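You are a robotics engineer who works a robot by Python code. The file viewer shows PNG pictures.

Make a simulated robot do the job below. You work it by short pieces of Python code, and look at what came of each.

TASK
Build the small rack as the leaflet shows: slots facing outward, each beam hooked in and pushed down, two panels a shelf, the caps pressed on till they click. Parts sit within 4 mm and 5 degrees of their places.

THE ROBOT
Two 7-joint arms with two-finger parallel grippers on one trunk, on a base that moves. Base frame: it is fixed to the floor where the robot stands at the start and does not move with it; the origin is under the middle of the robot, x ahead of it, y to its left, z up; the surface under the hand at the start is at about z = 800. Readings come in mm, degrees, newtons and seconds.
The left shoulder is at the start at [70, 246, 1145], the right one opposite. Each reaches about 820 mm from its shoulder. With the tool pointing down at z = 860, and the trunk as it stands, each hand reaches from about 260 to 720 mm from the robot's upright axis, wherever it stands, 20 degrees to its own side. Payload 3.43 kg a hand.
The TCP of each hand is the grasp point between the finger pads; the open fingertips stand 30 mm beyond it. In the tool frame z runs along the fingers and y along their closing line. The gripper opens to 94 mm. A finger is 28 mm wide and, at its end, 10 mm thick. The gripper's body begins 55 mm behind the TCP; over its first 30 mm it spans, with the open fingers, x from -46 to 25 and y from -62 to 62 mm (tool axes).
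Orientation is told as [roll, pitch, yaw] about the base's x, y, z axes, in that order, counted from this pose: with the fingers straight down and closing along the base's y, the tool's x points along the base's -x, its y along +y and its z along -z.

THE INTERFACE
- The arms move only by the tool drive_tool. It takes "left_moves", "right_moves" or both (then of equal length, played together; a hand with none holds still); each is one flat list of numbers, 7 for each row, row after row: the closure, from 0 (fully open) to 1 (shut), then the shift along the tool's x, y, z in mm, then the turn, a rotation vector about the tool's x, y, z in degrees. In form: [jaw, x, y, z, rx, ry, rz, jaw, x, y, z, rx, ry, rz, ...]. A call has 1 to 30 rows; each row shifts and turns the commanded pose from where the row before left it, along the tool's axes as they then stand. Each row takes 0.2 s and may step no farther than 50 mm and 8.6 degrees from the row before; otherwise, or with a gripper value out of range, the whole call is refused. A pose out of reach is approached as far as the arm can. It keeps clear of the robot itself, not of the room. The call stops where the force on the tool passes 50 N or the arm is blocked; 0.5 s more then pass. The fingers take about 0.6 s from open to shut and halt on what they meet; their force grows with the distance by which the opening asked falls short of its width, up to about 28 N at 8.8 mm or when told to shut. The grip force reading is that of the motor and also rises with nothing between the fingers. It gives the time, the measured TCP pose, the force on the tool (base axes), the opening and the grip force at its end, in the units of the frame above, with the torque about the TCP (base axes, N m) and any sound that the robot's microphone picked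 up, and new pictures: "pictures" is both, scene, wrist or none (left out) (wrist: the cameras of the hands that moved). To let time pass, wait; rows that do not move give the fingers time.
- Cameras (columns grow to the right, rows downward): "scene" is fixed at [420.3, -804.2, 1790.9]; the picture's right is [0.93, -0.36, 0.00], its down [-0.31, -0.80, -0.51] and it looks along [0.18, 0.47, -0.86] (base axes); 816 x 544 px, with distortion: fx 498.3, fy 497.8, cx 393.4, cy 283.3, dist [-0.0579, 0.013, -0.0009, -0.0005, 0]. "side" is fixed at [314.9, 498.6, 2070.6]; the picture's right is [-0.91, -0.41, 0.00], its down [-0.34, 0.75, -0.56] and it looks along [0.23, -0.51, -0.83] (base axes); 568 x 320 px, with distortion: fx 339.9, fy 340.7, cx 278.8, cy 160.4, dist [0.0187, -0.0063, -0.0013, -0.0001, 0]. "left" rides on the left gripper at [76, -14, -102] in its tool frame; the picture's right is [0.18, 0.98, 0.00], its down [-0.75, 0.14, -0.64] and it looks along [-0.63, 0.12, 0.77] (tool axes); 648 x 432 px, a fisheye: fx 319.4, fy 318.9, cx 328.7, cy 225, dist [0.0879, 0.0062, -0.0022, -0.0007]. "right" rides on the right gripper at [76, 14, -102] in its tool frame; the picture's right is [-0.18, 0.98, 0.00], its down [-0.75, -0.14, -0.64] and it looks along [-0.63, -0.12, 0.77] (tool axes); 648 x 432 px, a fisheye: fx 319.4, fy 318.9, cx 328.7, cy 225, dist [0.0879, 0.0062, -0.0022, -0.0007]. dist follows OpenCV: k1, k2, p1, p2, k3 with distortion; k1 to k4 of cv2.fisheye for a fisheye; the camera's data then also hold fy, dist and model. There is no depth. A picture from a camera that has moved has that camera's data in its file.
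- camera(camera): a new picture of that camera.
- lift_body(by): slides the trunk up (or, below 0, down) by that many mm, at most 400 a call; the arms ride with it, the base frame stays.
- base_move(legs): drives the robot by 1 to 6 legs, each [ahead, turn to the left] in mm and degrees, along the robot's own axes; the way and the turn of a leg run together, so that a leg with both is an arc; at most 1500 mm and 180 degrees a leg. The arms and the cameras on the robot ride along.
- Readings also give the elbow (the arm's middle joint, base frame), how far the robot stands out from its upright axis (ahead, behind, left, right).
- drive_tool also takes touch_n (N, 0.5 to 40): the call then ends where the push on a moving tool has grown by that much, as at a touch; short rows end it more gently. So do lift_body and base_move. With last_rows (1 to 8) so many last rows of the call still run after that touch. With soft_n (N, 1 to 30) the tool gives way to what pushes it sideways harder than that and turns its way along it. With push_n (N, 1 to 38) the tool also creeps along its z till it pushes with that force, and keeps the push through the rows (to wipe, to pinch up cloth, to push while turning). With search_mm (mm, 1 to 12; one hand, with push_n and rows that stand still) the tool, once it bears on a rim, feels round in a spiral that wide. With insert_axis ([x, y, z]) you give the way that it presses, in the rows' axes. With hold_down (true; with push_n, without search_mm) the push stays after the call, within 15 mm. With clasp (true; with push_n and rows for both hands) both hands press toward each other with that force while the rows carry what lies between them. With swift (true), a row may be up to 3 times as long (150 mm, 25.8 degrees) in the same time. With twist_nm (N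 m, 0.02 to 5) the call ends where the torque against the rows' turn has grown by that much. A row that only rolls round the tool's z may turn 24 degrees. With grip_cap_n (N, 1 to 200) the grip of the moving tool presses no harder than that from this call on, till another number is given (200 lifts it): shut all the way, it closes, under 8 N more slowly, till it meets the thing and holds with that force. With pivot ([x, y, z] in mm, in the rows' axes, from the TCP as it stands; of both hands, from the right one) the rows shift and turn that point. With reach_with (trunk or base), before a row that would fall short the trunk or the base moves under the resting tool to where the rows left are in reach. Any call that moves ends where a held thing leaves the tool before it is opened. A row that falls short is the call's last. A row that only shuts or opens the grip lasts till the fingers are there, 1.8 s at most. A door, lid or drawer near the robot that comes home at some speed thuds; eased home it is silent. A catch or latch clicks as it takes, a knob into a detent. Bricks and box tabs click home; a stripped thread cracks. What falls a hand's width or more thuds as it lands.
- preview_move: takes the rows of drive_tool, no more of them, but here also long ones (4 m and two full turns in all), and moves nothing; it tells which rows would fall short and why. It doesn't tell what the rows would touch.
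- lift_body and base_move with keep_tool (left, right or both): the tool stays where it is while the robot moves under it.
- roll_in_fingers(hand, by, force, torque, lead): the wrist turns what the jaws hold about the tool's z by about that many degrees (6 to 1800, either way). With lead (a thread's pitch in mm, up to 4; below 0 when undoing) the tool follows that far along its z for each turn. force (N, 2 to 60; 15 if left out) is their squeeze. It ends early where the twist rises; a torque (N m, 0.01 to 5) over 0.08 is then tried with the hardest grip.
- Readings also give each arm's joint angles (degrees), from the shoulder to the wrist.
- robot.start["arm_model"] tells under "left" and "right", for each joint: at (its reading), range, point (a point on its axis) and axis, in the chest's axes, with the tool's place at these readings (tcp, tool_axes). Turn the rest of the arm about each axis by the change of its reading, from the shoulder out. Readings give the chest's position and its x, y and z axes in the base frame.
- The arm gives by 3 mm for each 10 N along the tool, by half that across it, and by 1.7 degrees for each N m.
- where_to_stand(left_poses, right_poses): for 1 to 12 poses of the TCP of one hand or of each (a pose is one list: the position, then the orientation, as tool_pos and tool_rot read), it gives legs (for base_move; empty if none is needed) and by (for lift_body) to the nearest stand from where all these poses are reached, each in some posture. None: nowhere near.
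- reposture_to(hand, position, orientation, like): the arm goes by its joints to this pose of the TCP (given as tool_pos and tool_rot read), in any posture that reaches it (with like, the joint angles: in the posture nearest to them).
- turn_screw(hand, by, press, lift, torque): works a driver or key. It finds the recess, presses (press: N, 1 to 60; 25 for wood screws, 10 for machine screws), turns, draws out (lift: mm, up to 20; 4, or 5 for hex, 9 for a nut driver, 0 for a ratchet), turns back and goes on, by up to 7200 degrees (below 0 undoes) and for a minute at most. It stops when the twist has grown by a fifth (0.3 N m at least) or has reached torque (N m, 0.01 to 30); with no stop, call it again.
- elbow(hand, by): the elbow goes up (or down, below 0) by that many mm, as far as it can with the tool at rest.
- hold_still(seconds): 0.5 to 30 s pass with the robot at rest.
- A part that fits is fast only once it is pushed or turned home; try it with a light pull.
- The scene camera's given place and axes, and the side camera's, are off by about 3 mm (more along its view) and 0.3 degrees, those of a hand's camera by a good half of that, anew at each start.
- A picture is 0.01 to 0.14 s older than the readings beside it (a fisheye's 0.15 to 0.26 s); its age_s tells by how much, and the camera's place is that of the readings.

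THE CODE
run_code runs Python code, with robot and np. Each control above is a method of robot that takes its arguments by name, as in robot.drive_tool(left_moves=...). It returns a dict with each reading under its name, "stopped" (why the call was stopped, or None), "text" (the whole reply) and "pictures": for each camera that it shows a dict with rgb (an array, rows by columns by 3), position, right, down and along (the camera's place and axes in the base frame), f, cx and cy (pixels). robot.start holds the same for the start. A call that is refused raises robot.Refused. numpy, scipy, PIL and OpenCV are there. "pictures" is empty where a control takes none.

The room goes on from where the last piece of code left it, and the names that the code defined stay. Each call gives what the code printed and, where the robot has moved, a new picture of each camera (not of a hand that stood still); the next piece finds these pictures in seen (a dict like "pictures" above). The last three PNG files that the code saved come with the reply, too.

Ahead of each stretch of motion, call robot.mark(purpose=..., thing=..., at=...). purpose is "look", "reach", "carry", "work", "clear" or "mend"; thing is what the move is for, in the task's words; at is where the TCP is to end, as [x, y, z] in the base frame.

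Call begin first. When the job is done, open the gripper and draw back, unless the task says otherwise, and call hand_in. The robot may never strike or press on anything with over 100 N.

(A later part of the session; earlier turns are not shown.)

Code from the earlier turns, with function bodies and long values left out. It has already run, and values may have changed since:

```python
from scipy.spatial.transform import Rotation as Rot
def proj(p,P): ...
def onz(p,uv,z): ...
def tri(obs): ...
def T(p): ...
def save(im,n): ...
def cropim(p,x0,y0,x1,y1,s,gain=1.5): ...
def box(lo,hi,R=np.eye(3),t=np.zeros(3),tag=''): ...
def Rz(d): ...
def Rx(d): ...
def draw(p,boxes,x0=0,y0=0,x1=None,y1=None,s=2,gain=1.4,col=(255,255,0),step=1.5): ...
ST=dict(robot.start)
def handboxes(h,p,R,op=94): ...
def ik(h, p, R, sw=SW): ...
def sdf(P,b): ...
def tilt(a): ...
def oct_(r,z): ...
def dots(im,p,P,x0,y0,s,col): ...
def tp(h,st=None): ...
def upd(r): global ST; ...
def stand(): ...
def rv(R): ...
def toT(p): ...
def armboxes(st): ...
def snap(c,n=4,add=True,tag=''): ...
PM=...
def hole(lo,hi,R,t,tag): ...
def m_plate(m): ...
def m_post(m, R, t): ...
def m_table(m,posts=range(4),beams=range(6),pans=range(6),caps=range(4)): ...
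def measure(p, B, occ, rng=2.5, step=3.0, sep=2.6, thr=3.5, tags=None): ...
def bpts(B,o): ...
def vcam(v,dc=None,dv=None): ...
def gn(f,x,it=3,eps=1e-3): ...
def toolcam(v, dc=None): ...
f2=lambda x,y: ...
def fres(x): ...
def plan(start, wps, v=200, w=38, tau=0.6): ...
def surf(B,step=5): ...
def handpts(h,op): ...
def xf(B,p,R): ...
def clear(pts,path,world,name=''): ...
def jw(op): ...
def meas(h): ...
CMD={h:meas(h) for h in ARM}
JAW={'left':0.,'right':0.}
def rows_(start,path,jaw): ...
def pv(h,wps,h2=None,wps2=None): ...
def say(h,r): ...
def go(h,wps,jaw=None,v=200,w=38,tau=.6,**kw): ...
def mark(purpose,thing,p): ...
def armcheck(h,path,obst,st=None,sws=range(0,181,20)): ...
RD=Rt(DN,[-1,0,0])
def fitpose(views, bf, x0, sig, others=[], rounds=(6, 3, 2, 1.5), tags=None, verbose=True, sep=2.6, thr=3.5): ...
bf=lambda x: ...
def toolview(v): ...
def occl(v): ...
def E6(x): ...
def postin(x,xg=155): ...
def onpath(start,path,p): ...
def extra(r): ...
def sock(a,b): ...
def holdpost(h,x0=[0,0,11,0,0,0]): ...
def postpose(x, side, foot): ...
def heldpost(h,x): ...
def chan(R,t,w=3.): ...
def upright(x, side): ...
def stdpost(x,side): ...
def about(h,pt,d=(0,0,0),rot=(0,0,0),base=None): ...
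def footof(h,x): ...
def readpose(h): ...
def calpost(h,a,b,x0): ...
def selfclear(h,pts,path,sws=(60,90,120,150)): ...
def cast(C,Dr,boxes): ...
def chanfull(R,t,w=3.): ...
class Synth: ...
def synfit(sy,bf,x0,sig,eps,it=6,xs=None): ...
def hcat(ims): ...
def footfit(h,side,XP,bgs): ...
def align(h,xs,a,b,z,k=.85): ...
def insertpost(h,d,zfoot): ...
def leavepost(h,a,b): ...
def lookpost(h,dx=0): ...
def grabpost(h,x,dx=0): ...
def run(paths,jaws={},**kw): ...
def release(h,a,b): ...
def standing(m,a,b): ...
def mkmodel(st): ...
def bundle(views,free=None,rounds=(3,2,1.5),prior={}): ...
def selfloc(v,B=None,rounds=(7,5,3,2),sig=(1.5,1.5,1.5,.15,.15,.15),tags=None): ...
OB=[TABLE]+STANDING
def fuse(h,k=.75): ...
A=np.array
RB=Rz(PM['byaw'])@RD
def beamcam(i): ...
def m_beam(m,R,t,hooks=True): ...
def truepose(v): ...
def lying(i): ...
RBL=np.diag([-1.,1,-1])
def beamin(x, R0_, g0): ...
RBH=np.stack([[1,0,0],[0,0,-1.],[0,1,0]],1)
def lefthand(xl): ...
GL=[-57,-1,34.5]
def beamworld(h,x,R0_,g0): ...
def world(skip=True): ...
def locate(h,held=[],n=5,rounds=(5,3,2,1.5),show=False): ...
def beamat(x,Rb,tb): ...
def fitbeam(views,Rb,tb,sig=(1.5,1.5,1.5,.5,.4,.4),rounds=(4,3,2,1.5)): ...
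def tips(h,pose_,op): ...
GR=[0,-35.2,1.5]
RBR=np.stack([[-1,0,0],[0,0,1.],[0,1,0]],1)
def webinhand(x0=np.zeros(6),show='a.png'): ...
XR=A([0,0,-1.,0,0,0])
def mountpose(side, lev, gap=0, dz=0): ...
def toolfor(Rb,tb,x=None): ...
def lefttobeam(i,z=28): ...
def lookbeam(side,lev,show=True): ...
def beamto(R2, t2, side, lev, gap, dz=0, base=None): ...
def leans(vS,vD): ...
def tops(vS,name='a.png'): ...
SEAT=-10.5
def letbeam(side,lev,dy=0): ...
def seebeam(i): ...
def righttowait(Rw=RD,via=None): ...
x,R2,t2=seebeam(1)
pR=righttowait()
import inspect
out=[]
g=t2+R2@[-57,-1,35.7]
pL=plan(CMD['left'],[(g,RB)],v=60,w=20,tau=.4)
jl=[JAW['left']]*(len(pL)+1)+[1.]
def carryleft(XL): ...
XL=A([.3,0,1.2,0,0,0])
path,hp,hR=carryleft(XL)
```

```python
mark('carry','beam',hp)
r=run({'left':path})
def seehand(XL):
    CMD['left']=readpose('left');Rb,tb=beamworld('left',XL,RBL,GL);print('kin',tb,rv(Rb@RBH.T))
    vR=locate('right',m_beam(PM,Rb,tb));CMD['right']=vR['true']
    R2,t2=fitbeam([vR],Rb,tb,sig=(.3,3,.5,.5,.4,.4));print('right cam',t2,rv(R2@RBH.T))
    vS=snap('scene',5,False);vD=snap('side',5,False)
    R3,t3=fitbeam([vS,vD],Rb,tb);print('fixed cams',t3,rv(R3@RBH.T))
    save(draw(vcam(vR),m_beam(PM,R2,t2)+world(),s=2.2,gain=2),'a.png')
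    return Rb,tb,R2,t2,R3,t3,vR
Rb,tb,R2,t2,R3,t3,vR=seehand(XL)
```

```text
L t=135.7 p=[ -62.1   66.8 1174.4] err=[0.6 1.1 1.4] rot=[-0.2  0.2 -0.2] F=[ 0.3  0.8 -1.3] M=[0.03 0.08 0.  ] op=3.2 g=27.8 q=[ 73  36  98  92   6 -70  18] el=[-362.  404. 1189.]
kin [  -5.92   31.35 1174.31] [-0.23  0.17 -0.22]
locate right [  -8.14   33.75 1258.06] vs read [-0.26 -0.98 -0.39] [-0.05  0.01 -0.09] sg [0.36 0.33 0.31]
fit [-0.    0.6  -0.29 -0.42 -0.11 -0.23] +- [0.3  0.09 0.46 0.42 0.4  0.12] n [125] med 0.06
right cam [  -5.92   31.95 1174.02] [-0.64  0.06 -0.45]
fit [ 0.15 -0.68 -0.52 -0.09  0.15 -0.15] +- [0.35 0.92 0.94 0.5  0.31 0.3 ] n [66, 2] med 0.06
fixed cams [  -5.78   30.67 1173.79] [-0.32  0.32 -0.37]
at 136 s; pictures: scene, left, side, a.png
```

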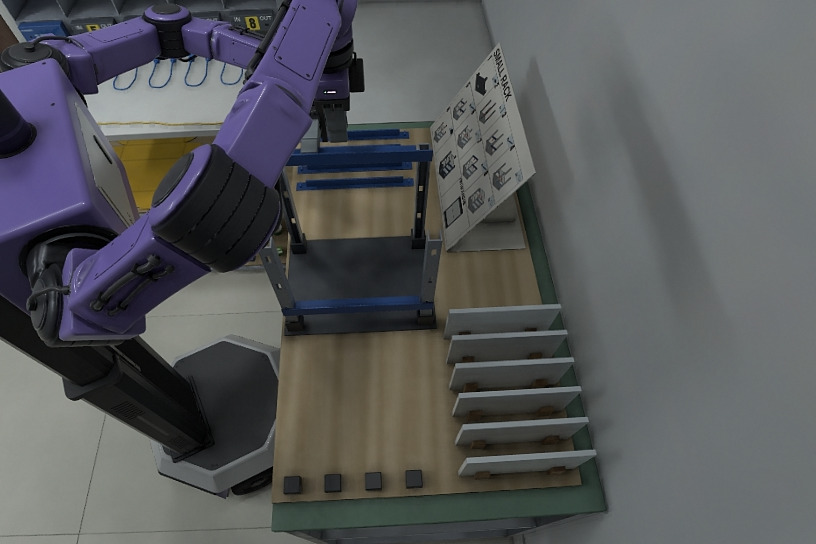

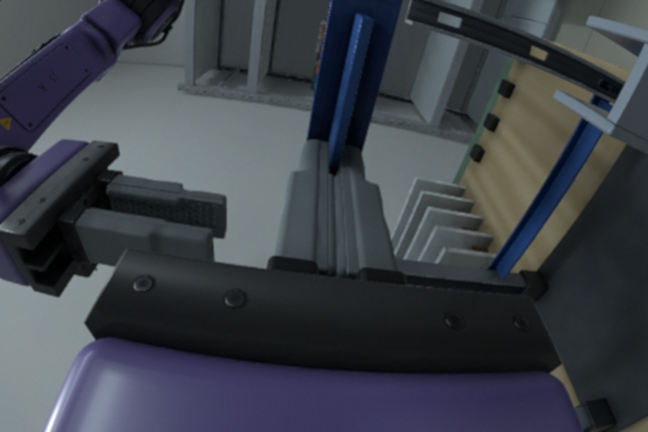

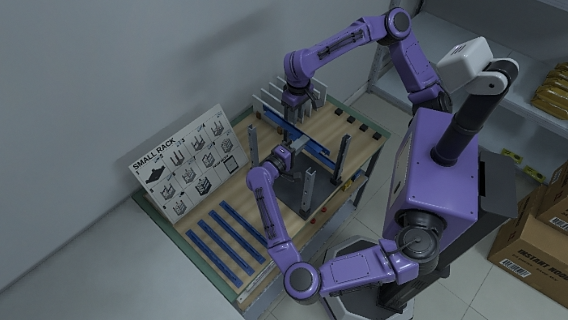

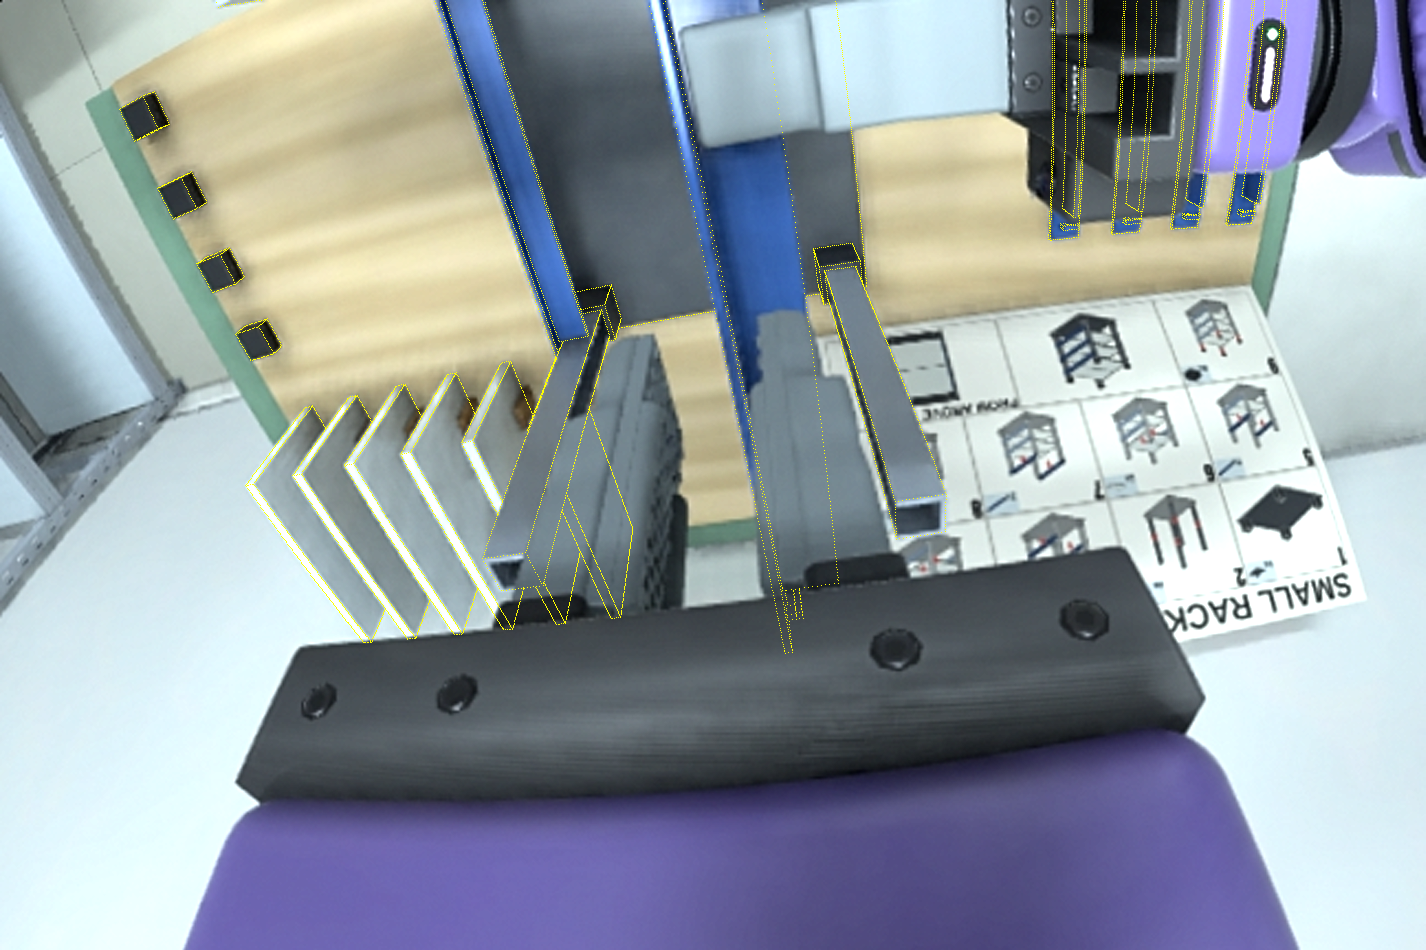

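```python
Rh=Rot.from_rotvec([-.35,.2,-.35],degrees=True).as_matrix()@RBH;th=A([-5.9,31.9,1174.0])
g=th+Rh@GR;Rg=Rh@RBR.T;print(g)
mark('reach','beam',g)
r=go('right',[(g+[0,0,28],Rg,120),(g,Rg,60)],tau=.4)
x=webinhand();print(readpose('right')[0])
```

```text
[  -5.77   33.61 1209.19]
R t=137.4 p=[  -5.4   33.2 1208.7] err=[ 0.3 -0.4 -0.5] rot=[-0.25  0.1   0.25] F=[ 0.2 -0.2 -0.5] M=[-0.    0.01 -0.06] op=20.3 g=0.0 q=[ 132   27   62   95  -22 -100  111] el=[ -83. -292. 1424.]
fit [-0.    0.76 -0.25 -0.02 -0.    0.23] +- [0.1  0.18 0.63 0.29 0.3  0.28] n [40] med 0.07
[  -6.03   33.33 1209.45]
at 137 s; pictures: scene, right, side, a.png
```

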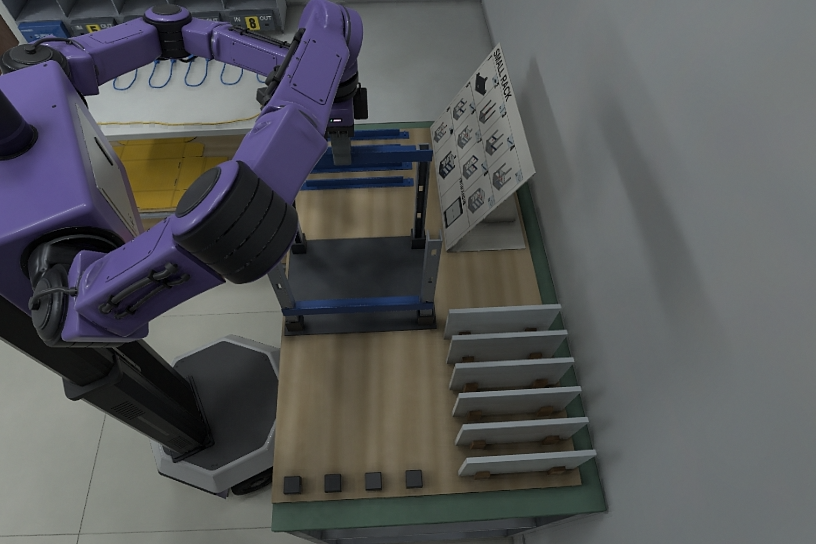

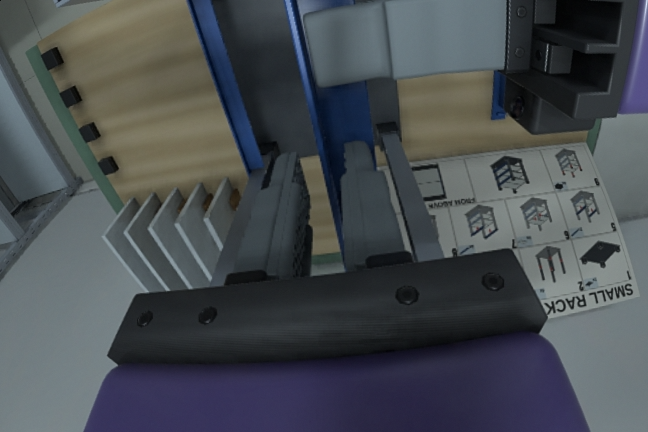

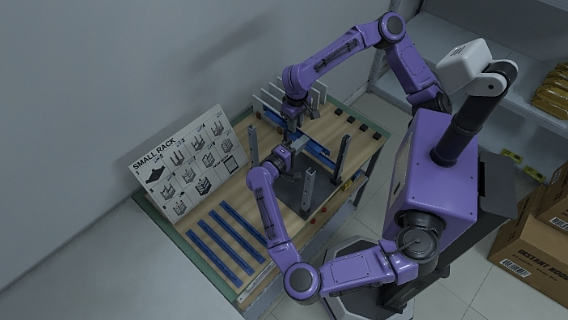

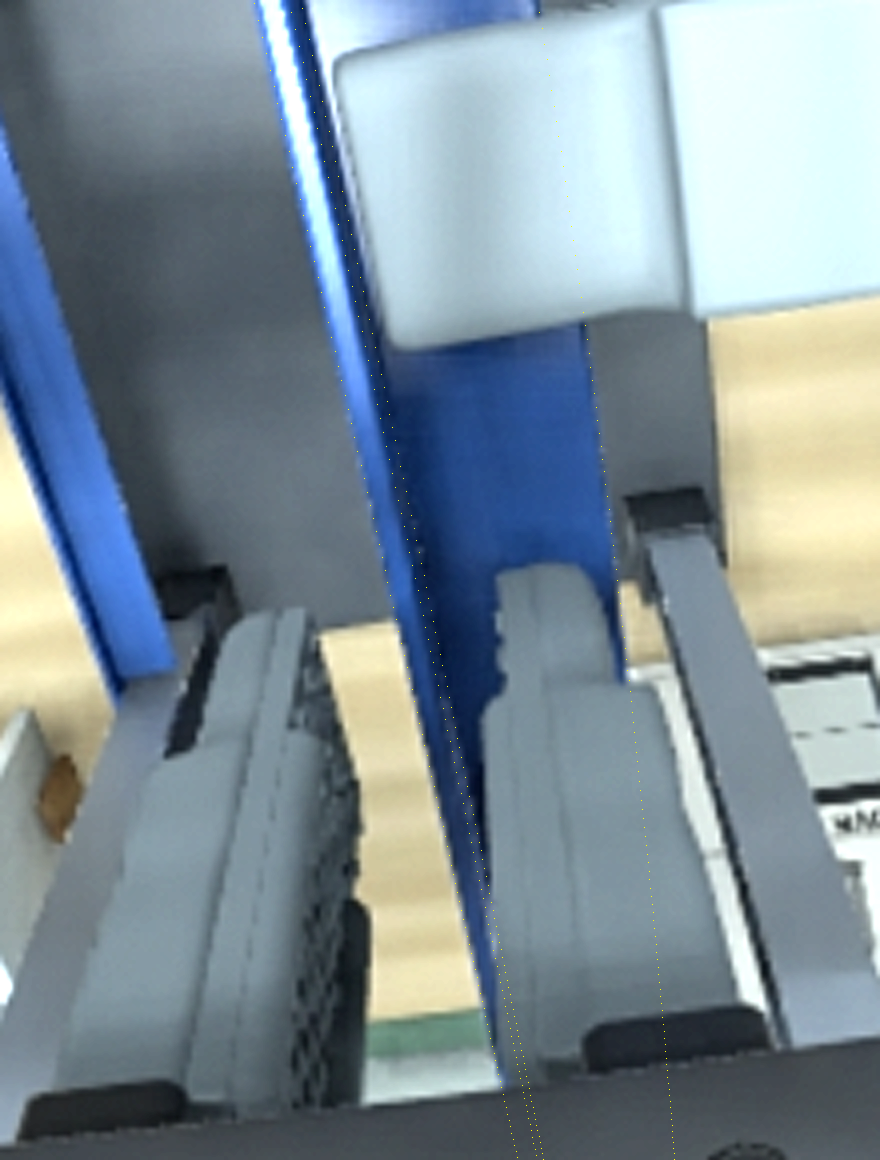

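```python
def takeover(x):
    p,R=CMD['right'];q=(p+R@[0,x[1],.8],R)
    r=run({'right':[q,q]},{'right':[JAW['right'],1.]})
    if not 1.2<ST['right_opening']<4: print('NOT held');return False
    mark('clear','beam',CMD['left'][0]+[0,75,8])
    r=run({'left':[CMD['left']]},{'left':jw(22)});say('right',r);return True
takeover(x)
x=webinhand(A([0,0,-1,0,0,0.]))
CMD['left']=readpose('left');CMD['right']=readpose('right')
pL=lefttobeam(2)
p,R=CMD['right'];g,Rg=toolfor(*mountpose(1,0,26));print(g,Rg)
print(len(pL),pL[-1][0])
```

```text
R t=138.1 p=[  -5.3   32.4 1208.1] err=[ 0.5 -2.  -0.3] rot=[-0.25  0.    0.15] F=[ 1.1 -0.5 -0.8] M=[ 0.02 -0.02 -0.03] op=2.3 g=28.6 q=[ 132   27   62   95  -22 -100  111] el=[ -83. -290. 1424.]
L t=138.7 p=[ -62.3   67.  1174.3] err=[ 0.2 -0.2 -1. ] rot=[0.03 0.03 0.02] F=[ 0.4 -0.1 -0.6] M=[ 0.02  0.02 -0.03] op=22.3 g=0.0 q=[ 73  36  99  93   6 -70  18] el=[-364.  403. 1185.]
   >> left_mean force: [-0.54, 0.53, -0.39]
   >> right_mean force: [0.35, -0.11, 0.07]
R t=138.7 p=[  -5.8   32.7 1207.7] err=[-0.  -1.7 -0.7] rot=[-0.25  0.1   0.25] F=[-0.   0.1  0.2] M=[-0.03  0.01 -0.01] op=2.3 g=28.1 q=[ 132   27   62   95  -22 -100  111] el=[ -82. -288. 1427.]
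fit [ 0.   -0.08 -0.72  0.2  -0.1   0.45] +- [0.1  0.17 0.65 0.27 0.3  0.15] n [107] med 0.14
[  0.85 139.27 945.92] [[ 1. -0.  0.]
 [-0. -1.  0.]
 [ 0.  0. -1.]]
19 [-63.38 297.13 872.46]
at 139 s; pictures: scene, right, left, side, a.png
```

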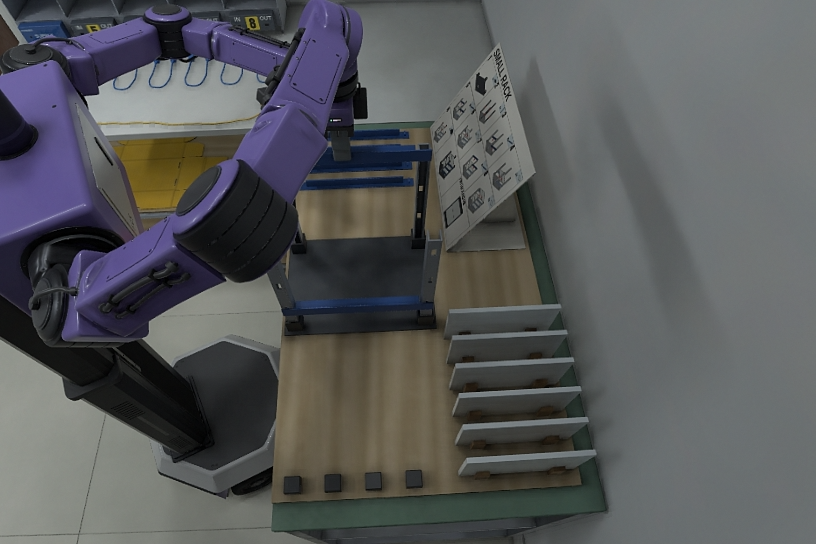

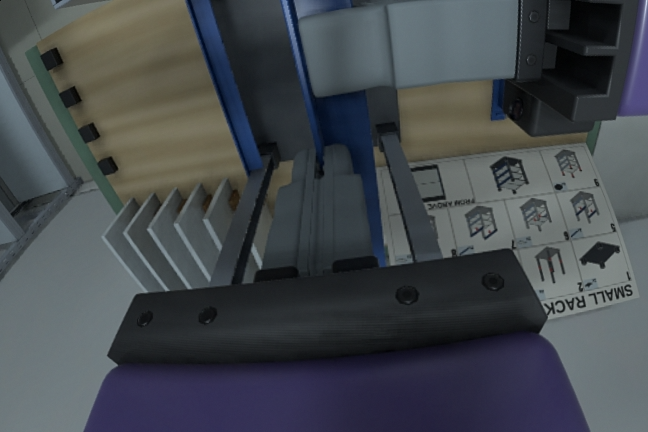

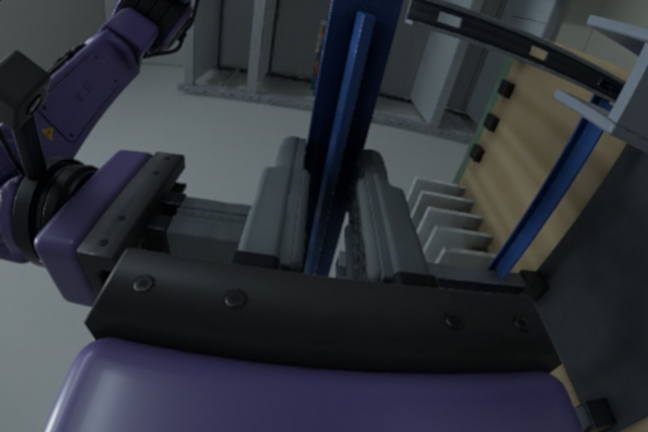

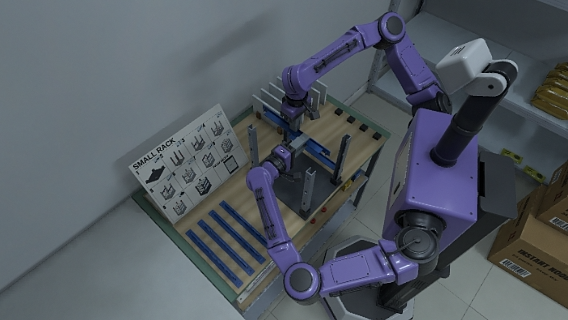

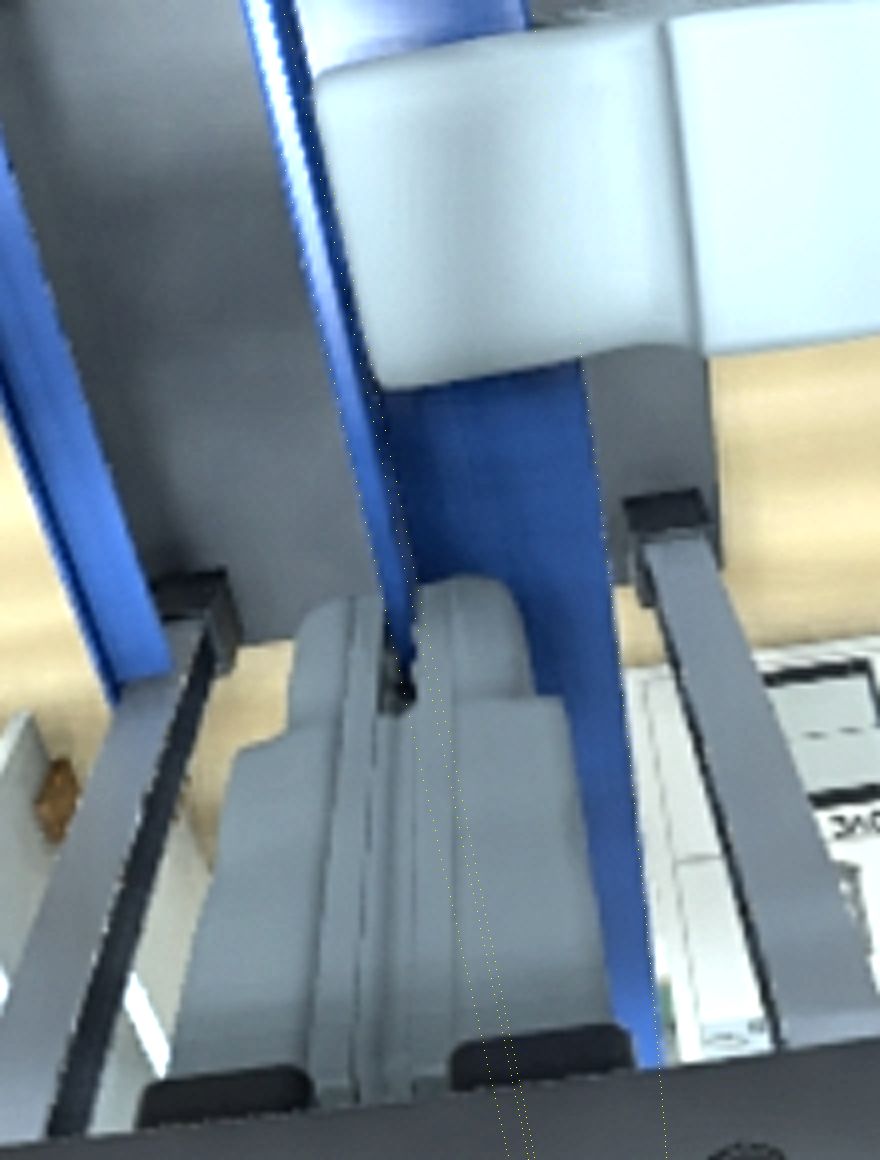

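```python
def planmount(side,lev,gap=28,delay=3):
    p,R=CMD['right'];g,Rg=toolfor(*mountpose(side,lev,gap));top=toolfor(*mountpose(side,lev,gap+8))[0];top[2]=max(1195,g[2]+20)
    if side>0: w=[(A([p[0],40,1210.]),Rz(90)@RD),(A([top[0],95,1205.]),Rz(165)@RD),(top,Rg),(g+[0,4*side,min(60,top[2]-g[2]-10)],Rg),(g,Rg,110)]
    else: w=[(top,Rg),(g+[0,4*side,min(60,top[2]-g[2]-10)],Rg),(g,Rg,110)]
    return [CMD['right']]*delay+plan(CMD['right'],w,v=220,w=42)
def checkmount(pR,pL):
    Rb,tb=beamin(XR,RBR,GR);pts=surf(m_beam(PM,Rb,tb))
    clear(pts,pR,world(),'beam');clear(handpts('right',4),pR,world(),'hand')
    dm=[]
    for i,(p,R) in enumerate(pR):
        l=pL[min(i,len(pL)-1)];LB=handboxes('left',*l,22);P=pts@R.T+p;H=handpts('right',4)@R.T+p
        dm.append((int(min(sdf(P,b).min() for b in LB)),int(min(sdf(H,b).min() for b in LB))))
    print(dm)
pR=planmount(1,0,delay=5);checkmount(pR,pL)
n=len(pR);print(n)
pLL=pL+[pL[-1]]*(n-len(pL))
pv('right',pR[:30],'left',pLL[:30])
armcheck('right',pR[::4]+[pR[-1],toolfor(*mountpose(1,0,0,SEAT))],OB)
```

```text
clear beam 37 {'standing': (6.9, 36, [125.0, 24.0, 31.0])}
clear hand 37 {}
[(8, 28), (11, 32), (39, 52), (67, 79), (89, 101), (111, 126), (137, 150), (164, 167), (185, 176), (188, 186), (174, 198), (163, 211), (155, 218), (144, 224), (134, 231), (136, 239), (144, 249), (150, 254), (153, 252), (152, 246), (153, 240), (155, 235), (159, 230), (166, 225), (174, 221), (181, 213), (180, 200), (167, 179), (145, 151), (123, 124), (106, 106), (97, 88), (89, 65), (89, 56), (91, 51), (91, 47), (92, 46)]
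37
preview right every row is in reach
[  -6.   33. 1209.] best 48 sw 108.0 [ 120   31   78   95  -28 -112  123] ok sw (np.float64(72.0), np.float64(174.0))
[  -6.   33. 1209.] best 48 sw 108.0 [ 120   31   78   95  -28 -112  123] ok sw (np.float64(72.0), np.float64(174.0))
[  -6.   35. 1209.] best 48 sw 108.0 [ 120   31   78   95  -28 -112  102] ok sw (np.float64(72.0), np.float64(174.0))
[  -6.   37. 1210.] best 49 sw 108.0 [ 120   31   78   95  -28 -112   69] ok sw (np.float64(72.0), np.float64(174.0))
[  -6.   41. 1210.] best 49 sw 108.0 [ 119   30   78   94  -28 -112   36] ok sw (np.float64(72.0), np.float64(174.0))
[  -3.   62. 1208.] best 49 sw 108.0 [118  26  79  90  78 112 110] ok sw (np.float64(72.0), np.float64(174.0))
[  -0.   86. 1206.] best 45 sw 102.0 [112  22  85  84  70 118  75] ok sw (np.float64(66.0), np.float64(174.0))
[   1.  145. 1162.] best 34 sw 96.0 [102  11  90  73  61 118  48] ok sw (np.float64(60.0), np.float64(174.0))
[   1.  145. 1005.] best 34 sw 84.0 [ 81  12  92  75  47 107  54] ok sw (np.float64(48.0), np.float64(174.0))
[  1. 141. 946.] best 34 sw 84.0 [ 76  11  89  73  47 100  56] ok sw (np.float64(54.0), np.float64(174.0))
[  1. 141. 946.] best 34 sw 84.0 [ 76  11  89  73  47 100  56] ok sw (np.float64(54.0), np.float64(174.0))
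[  1. 113. 935.] best 40 sw 84.0 [75 17 89 79 47 99 57] ok sw (np.float64(42.0), np.float64(174.0))
at 139 s; pictures: scene, side
```

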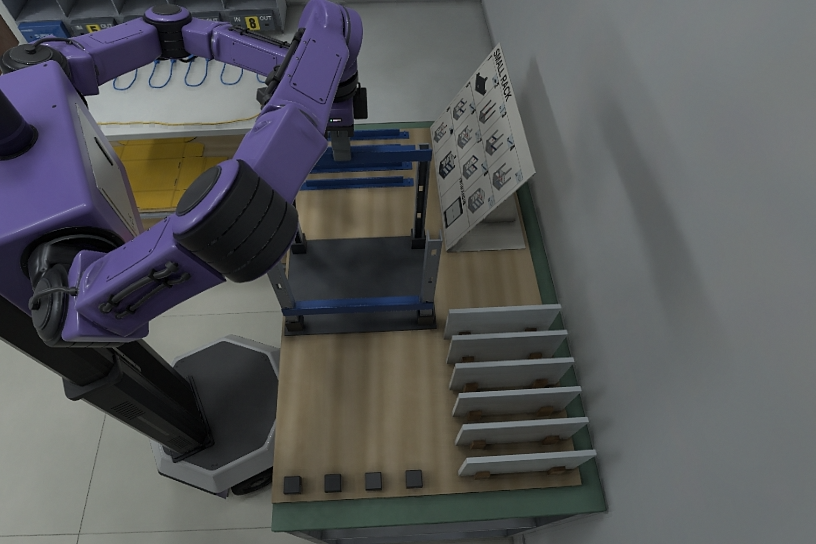

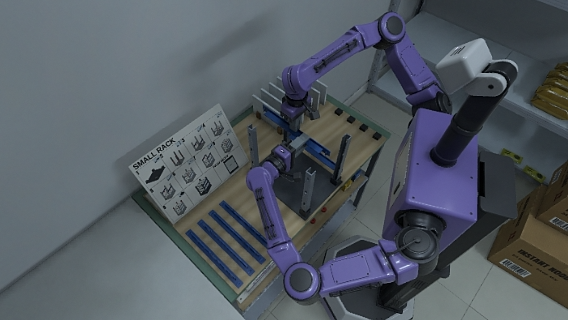

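```python
def plantop(side,lev,delay=3):
    p,R=CMD['right'];top,Rg=toolfor(*mountpose(side,lev,32));top[2]=1188
    w=[(A([p[0],45,1210.]),Rz(90)@RD),(A([top[0],105,1203.]),Rz(160)@RD),(top,Rg)] if side>0 else [(top,Rg)]
    return [CMD['right']]*delay+plan(CMD['right'],w,v=220,w=42,tau=.5)
pR=plantop(1,0,3);checkmount(pR,pL);print(len(pR))
mark('carry','beam',toolfor(*mountpose(1,0,26))[0])
if len(pR)<=30:
    r=run({'right':pR,'left':pL})
    print(readpose('right')[0]-CMD['right'][0],readpose('left')[0]-CMD['left'][0])
```

```text
clear beam 27 {'standing': (22.2, 24, [152.0, 2.0, 47.0])}
clear hand 27 {}
[(8, 28), (11, 32), (39, 52), (68, 79), (92, 101), (115, 127), (136, 148), (153, 160), (164, 173), (148, 186), (132, 202), (125, 207), (117, 214), (103, 220), (104, 226), (118, 230), (134, 233), (144, 234), (149, 230), (151, 224), (155, 218), (161, 213), (168, 206), (171, 196), (168, 183), (165, 174), (164, 171)]
27
R t=144.8 p=[   1.1  145.6 1188.3] err=[0.2 0.4 0.3] rot=[-0.   -0.3  -0.11] F=[ 0.2 -0.6  0. ] M=[-0.01 -0.01  0.01] op=2.3 g=28.0 q=[  94    9  106   70  -40 -137  -42] el=[ -48. -171. 1280.]
L t=144.8 p=[-63.5 298.4 871.5] err=[-0.2  1.3 -1. ] rot=[-0.2  -0.2  -0.01] F=[0.3 0.3 0.2] M=[-0.02  0.03  0.01] op=22.3 g=0.0 q=[ 83  34  68  82 -71 -75  46] el=[-348.  396. 1209.]
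[0.28 0.2  1.05] [-0.04  0.92 -0.44]
at 145 s; pictures: scene, right, left, side
```

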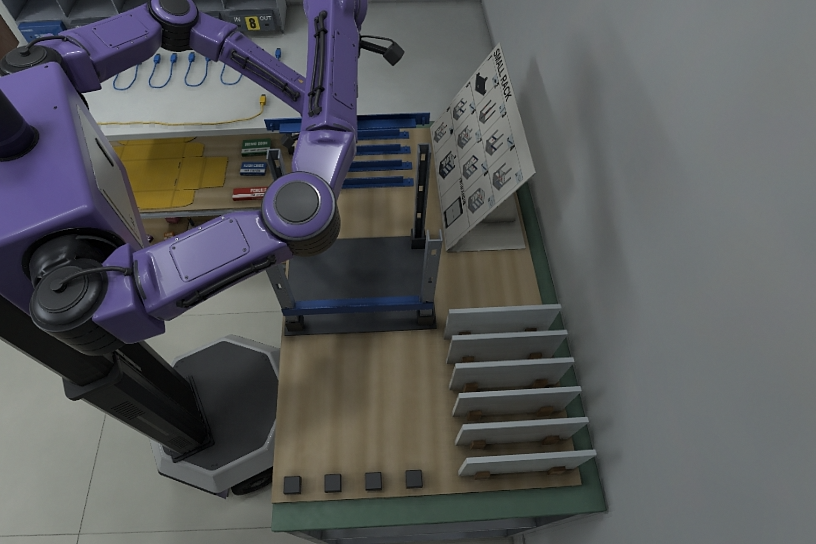

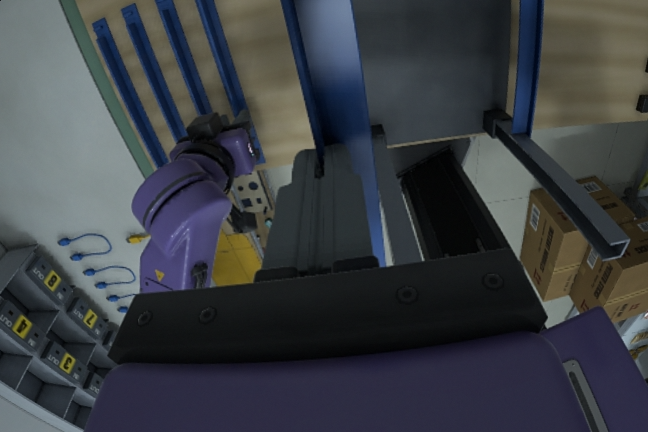

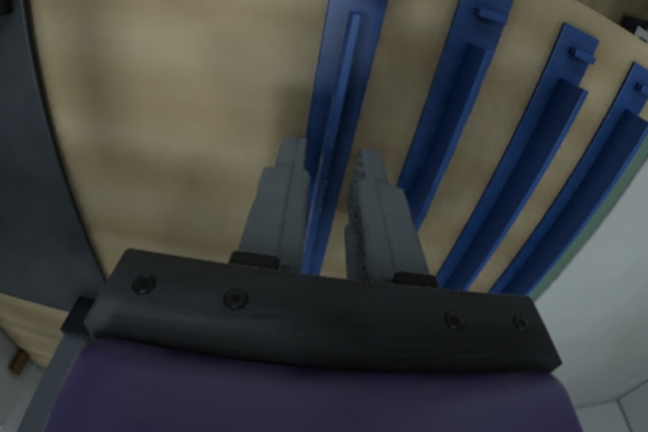

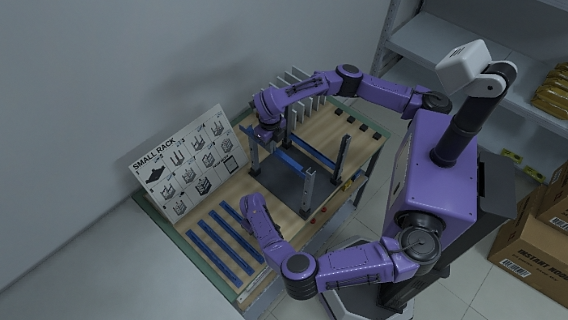

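```python
def swivel(h):
    bx,by,hd,zc=stand();Rc=Rz(hd);c=np.array([bx,by,zc]);p,R=tp(h);sws=np.arange(-90,200,2.)
    r=ik(h,Rc.T@(p-c),Rc.T@R,np.radians(sws));E=r['E']@Rc.T+c;e=T(A(ST[h+'_elbow']));d=np.linalg.norm(E-e,axis=1);return sws[d.argmin()],d.min()
def elbows(h,p,R,sws):
    bx,by,hd,zc=stand();Rc=Rz(hd);c=np.array([bx,by,zc]);r=ik(h,Rc.T@(p-c),Rc.T@R,np.radians(A(sws,float)));return r['E']@Rc.T+c,r['S']@Rc.T+c,r['W']@Rc.T+c
print(swivel('right'),stand());print(elbows('right',*toolfor(*mountpose(1,0,26)),[30,45,60,75,90]))
```

```text
(np.float64(80.0), np.float64(1.9829774676990726)) (np.float64(-484.68295182241053), np.float64(-82.09704970487445), np.float64(24.46565884740963), np.float64(1249.4))
(array([[-128.36, -161.17, 1061.82],
       [ -98.63, -177.19, 1086.82],
       [ -74.06, -187.18, 1119.4 ],
       [ -56.31, -190.47, 1157.34],
       [ -46.6 , -186.83, 1198.05],
       [-128.36, -161.17, 1061.82],
       [ -98.63, -177.19, 1086.82],
       [ -74.06, -187.18, 1119.4 ],
       [ -56.31, -190.47, 1157.34],
       [ -46.6 , -186.83, 1198.05],
       [-128.36, -161.17, 1061.82],
       [ -98.63, -177.19, 1086.82],
       [ -74.06, -187.18, 1119.4 ],
       [ -56.31, -190.47, 1157.34],
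       [ -46.6 , -186.83, 1198.05],
       [-128.36, -161.17, 1061.82],
       [ -98.63, -177.19, 1086.82],
       [ -74.06, -187.18, 1119.4 ],
       [ -56.31, -190.47, 1157.34],
       [ -46.6 , -186.83, 1198.05]]), array([-318.96, -277.29, 1249.4 ]), array([   0.85,  139.27, 1135.92]))
at 145 s; pictures: none, as the robot has not moved
```

```python
CMD['right']=readpose('right')
g,Rg=toolfor(*mountpose(1,0,26));path=plan(CMD['right'],[(g+[0,5,70],Rg),(g,Rg,110)],v=200,tau=.5)
k=[i for i,(p,R) in enumerate(path) if p[2]<1040][0]
r=run({'right':path[:k+1]});sw=swivel('right');print(sw)
if sw[0]>62 and not r['stopped']:
    r=run({'right':plan(CMD['right'],[(g,Rg,130)],tau=.4)});print(swivel('right'))
    R2,t2,vR,vS,vD=lookbeam(1,0)
```

```text
R t=146.7 p=[   0.1  145.7 1010.1] err=[-0.8  2.3  0.4] rot=[-0.1   0.01 -0.01] F=[ 0.9 -0.7 -0.4] M=[0.02 0.03 0.02] op=2.3 g=28.2 q=[  72   10  106   75  -69 -120  -54] el=[ -53. -184. 1169.]
(np.float64(70.0), np.float64(3.7893258342618665))
R t=148.0 p=[  1.2 136.8 946. ] err=[ 0.3 -2.5  0.1] rot=[-0.1   0.2  -0.21] F=[ 0.5 -0.3 -0.1] M=[ 0.02 -0.03 -0.01] op=2.3 g=28.2 q=[  65   11  105   73  -79 -112  -60] el=[ -67. -191. 1139.]
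(np.float64(66.0), np.float64(3.3323093824414785))
locate right [ -0.15 138.4  947.21] vs read [-1.79  1.08  1.29] [-0.    0.13 -0.06] sg [0.28 0.21 0.1 ]
kin  off [-1.11 25.05  1.3 ] [-0.13  0.34 -0.17]
fit [ 1.51 -0.72 -2.11  0.03  0.12 -0.08] +- [0.82 0.4  0.63 0.3  0.27 0.18] n [22, 19] med 0.07
seen off [ 0.39 24.33 -0.82] [-0.1   0.46 -0.25]
at 148 s; pictures: scene, right, side, b.png, c.png, a.png
```

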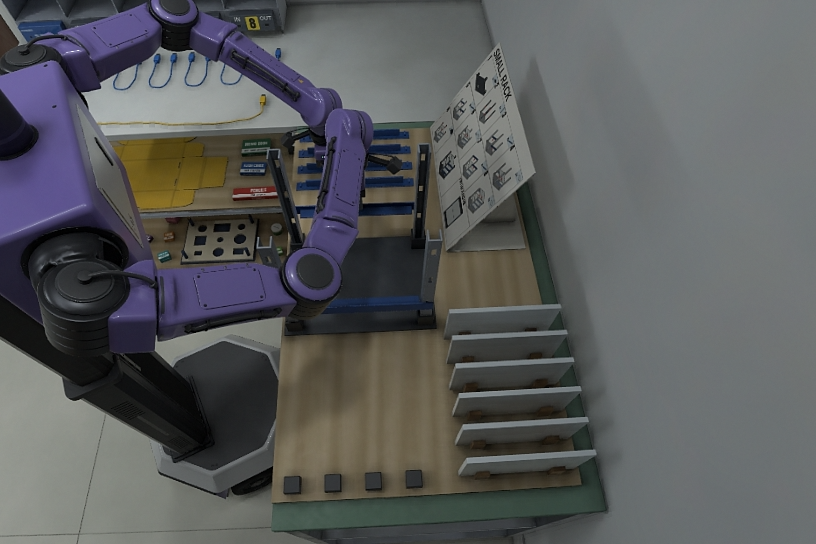

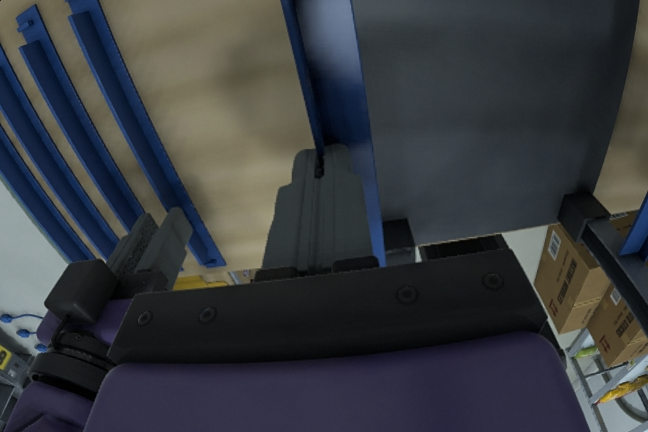

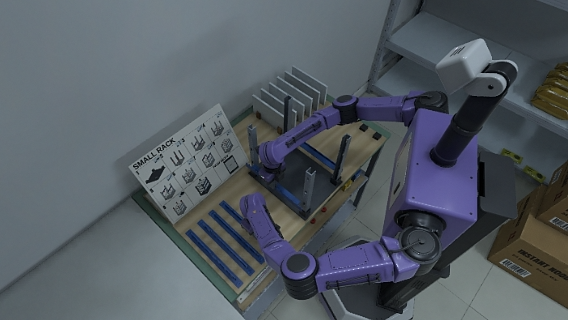

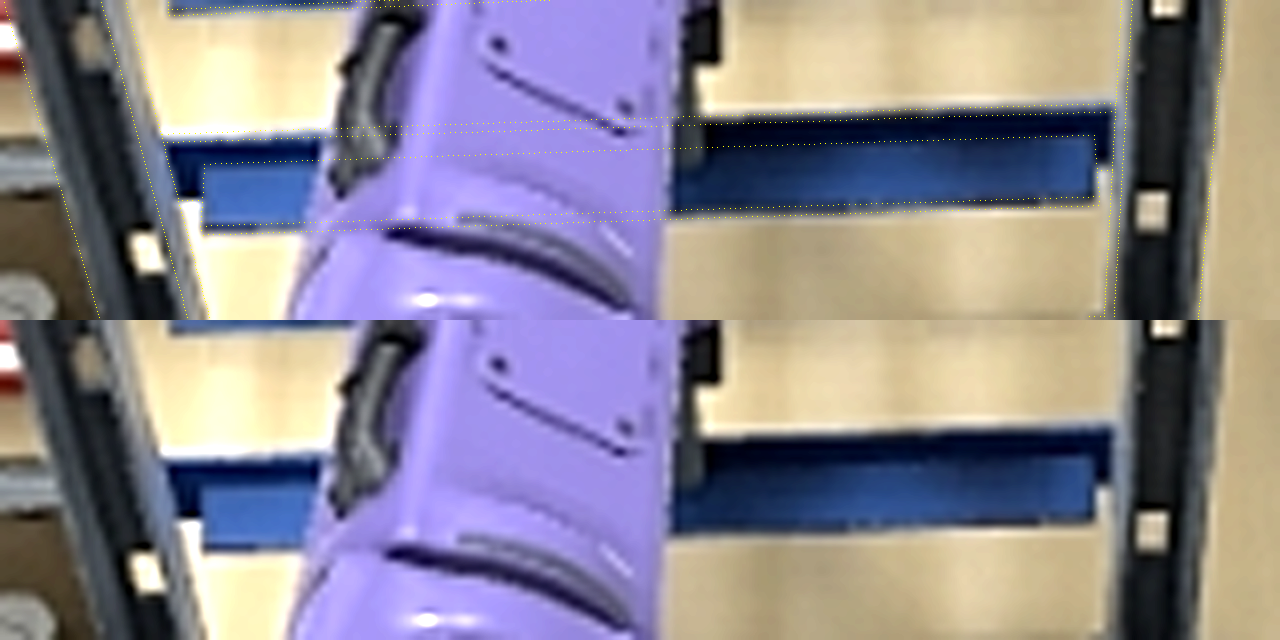

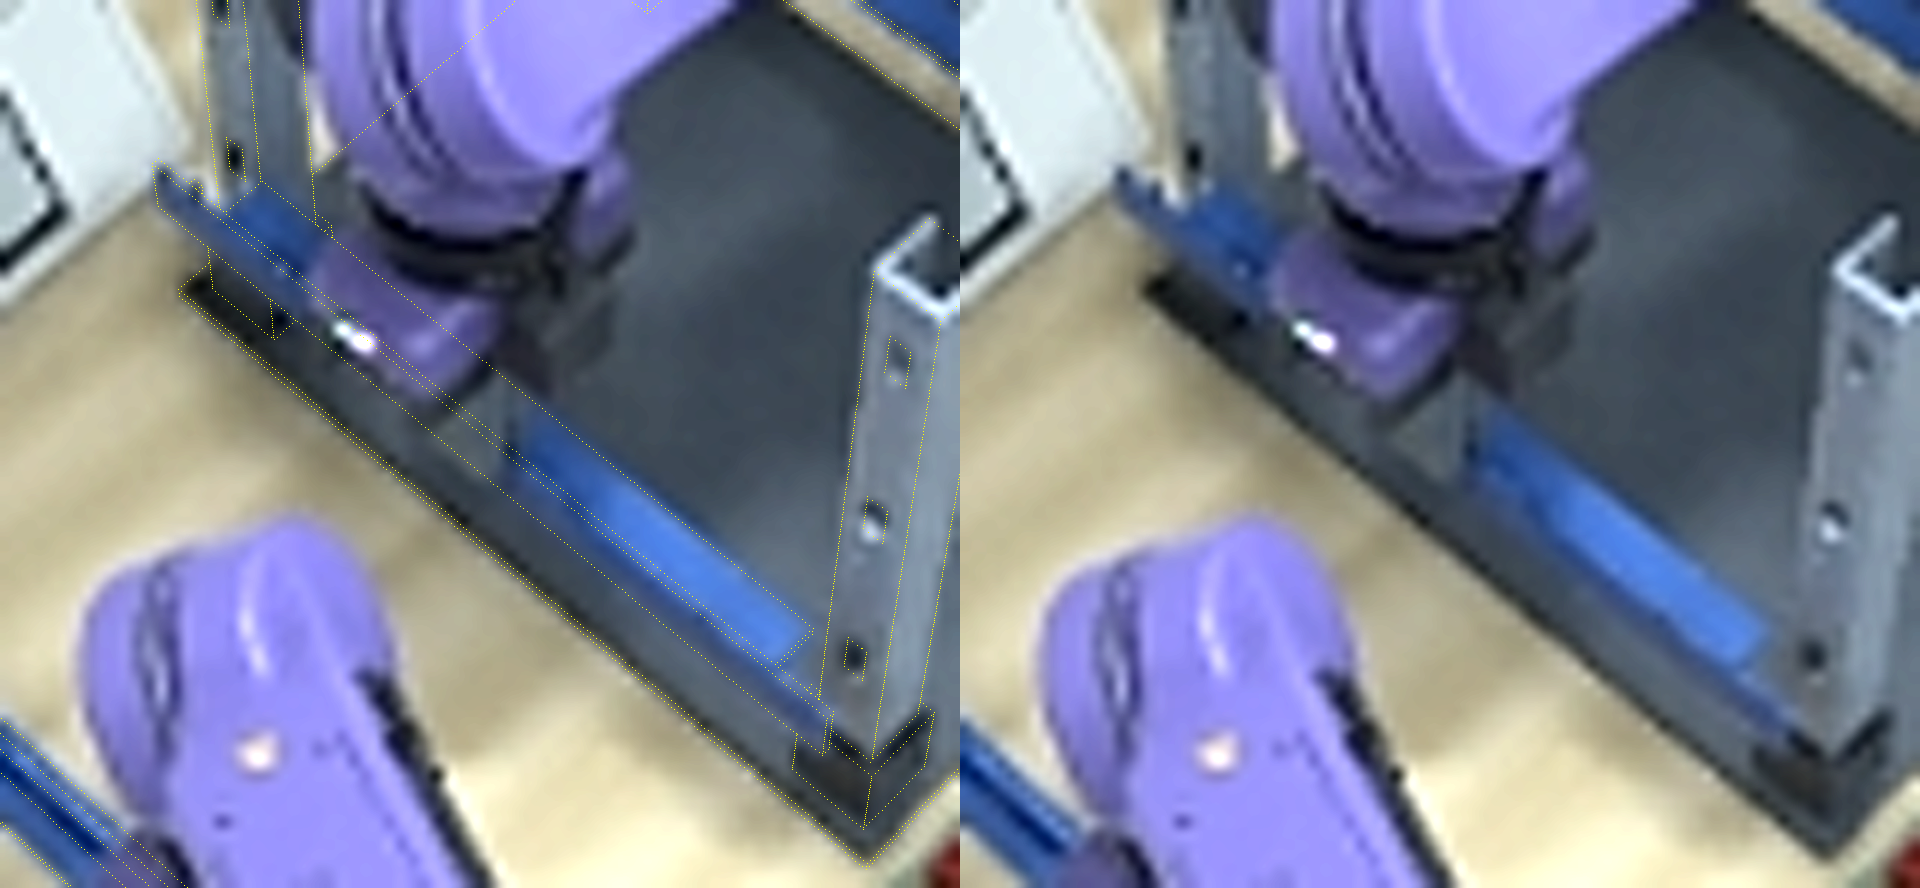

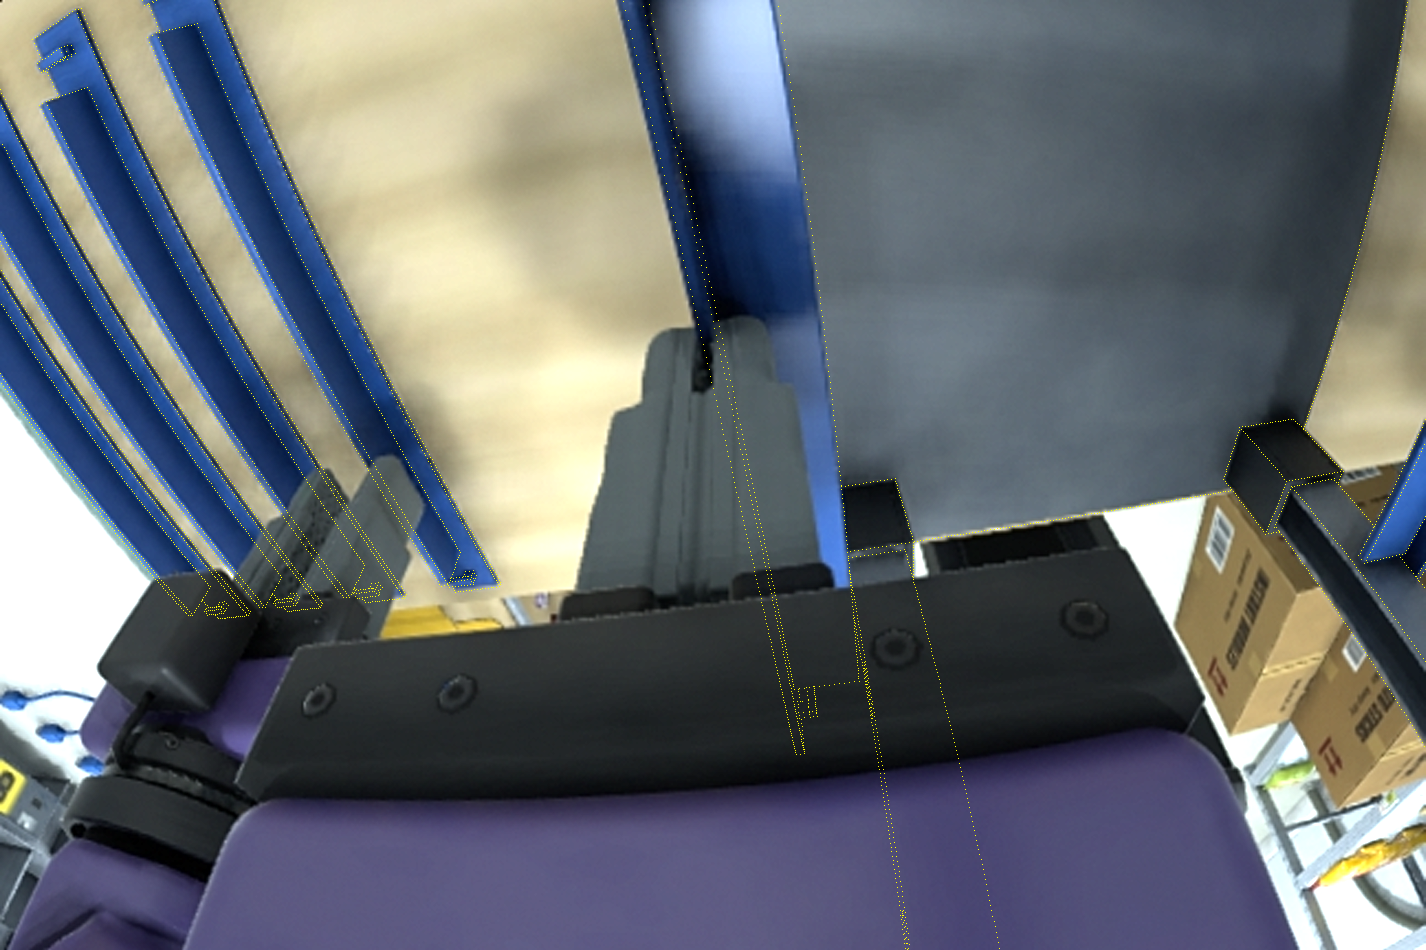

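```python
Rm,tm=mountpose(1,0)
t2=tm+[0.1,24.5,0.0];R2=Rot.from_rotvec([-.1,.35,-.2],degrees=True).as_matrix()@Rm
base=CMD['right'];a=beamto(R2,t2,1,0,11,0.3,base);b=beamto(R2,t2,1,0,-.7,.3,base)
mark('work','beam',b[0])
path=plan(base,[(a[0],a[1],24),(b[0],b[1],12)],w=3,tau=.3)
r=run({'right':path},touch_n=3)
print(swivel('right'))
R2,t2,vR,vS,vD=lookbeam(1,0);tops(vS)
```

```text
R t=150.6 p=[  0.1 117.9 945.4] err=[ 0.5 -0.  -2.1] rot=[ 0.23 -0.09 -0.34] F=[0.4 1.9 0.1] M=[ 0.08  0.06 -0.23] op=2.3 g=27.8 q=[  65   16  104   79  -78 -111  -59] el=[ -60. -214. 1137.]
   >> stopped in row 10 (right hand): the force on the tool changed by as much as was asked; the commanded pose now lies on the row's line, as far along as the tool got
(np.float64(68.0), np.float64(1.0572542139075438))
locate right [ -1.42 117.27 944.65] vs read [-1.77 -0.33 -0.87] [ 0.02  0.11 -0.05] sg [0.3  0.21 0.1 ]
kin  off [-2.18  4.16 -1.26] [ 0.28  0.01 -0.38]
fit [-0.03 -0.75 -1.64  0.02  0.04 -0.01] +- [1.5  0.37 0.6  0.3  0.28 0.18] n [15, 23] med 0.08
seen off [-2.21  3.41 -2.9 ] [ 0.3   0.06 -0.39]
at 151 s; pictures: scene, right, side, b.png, c.png, a.png
```

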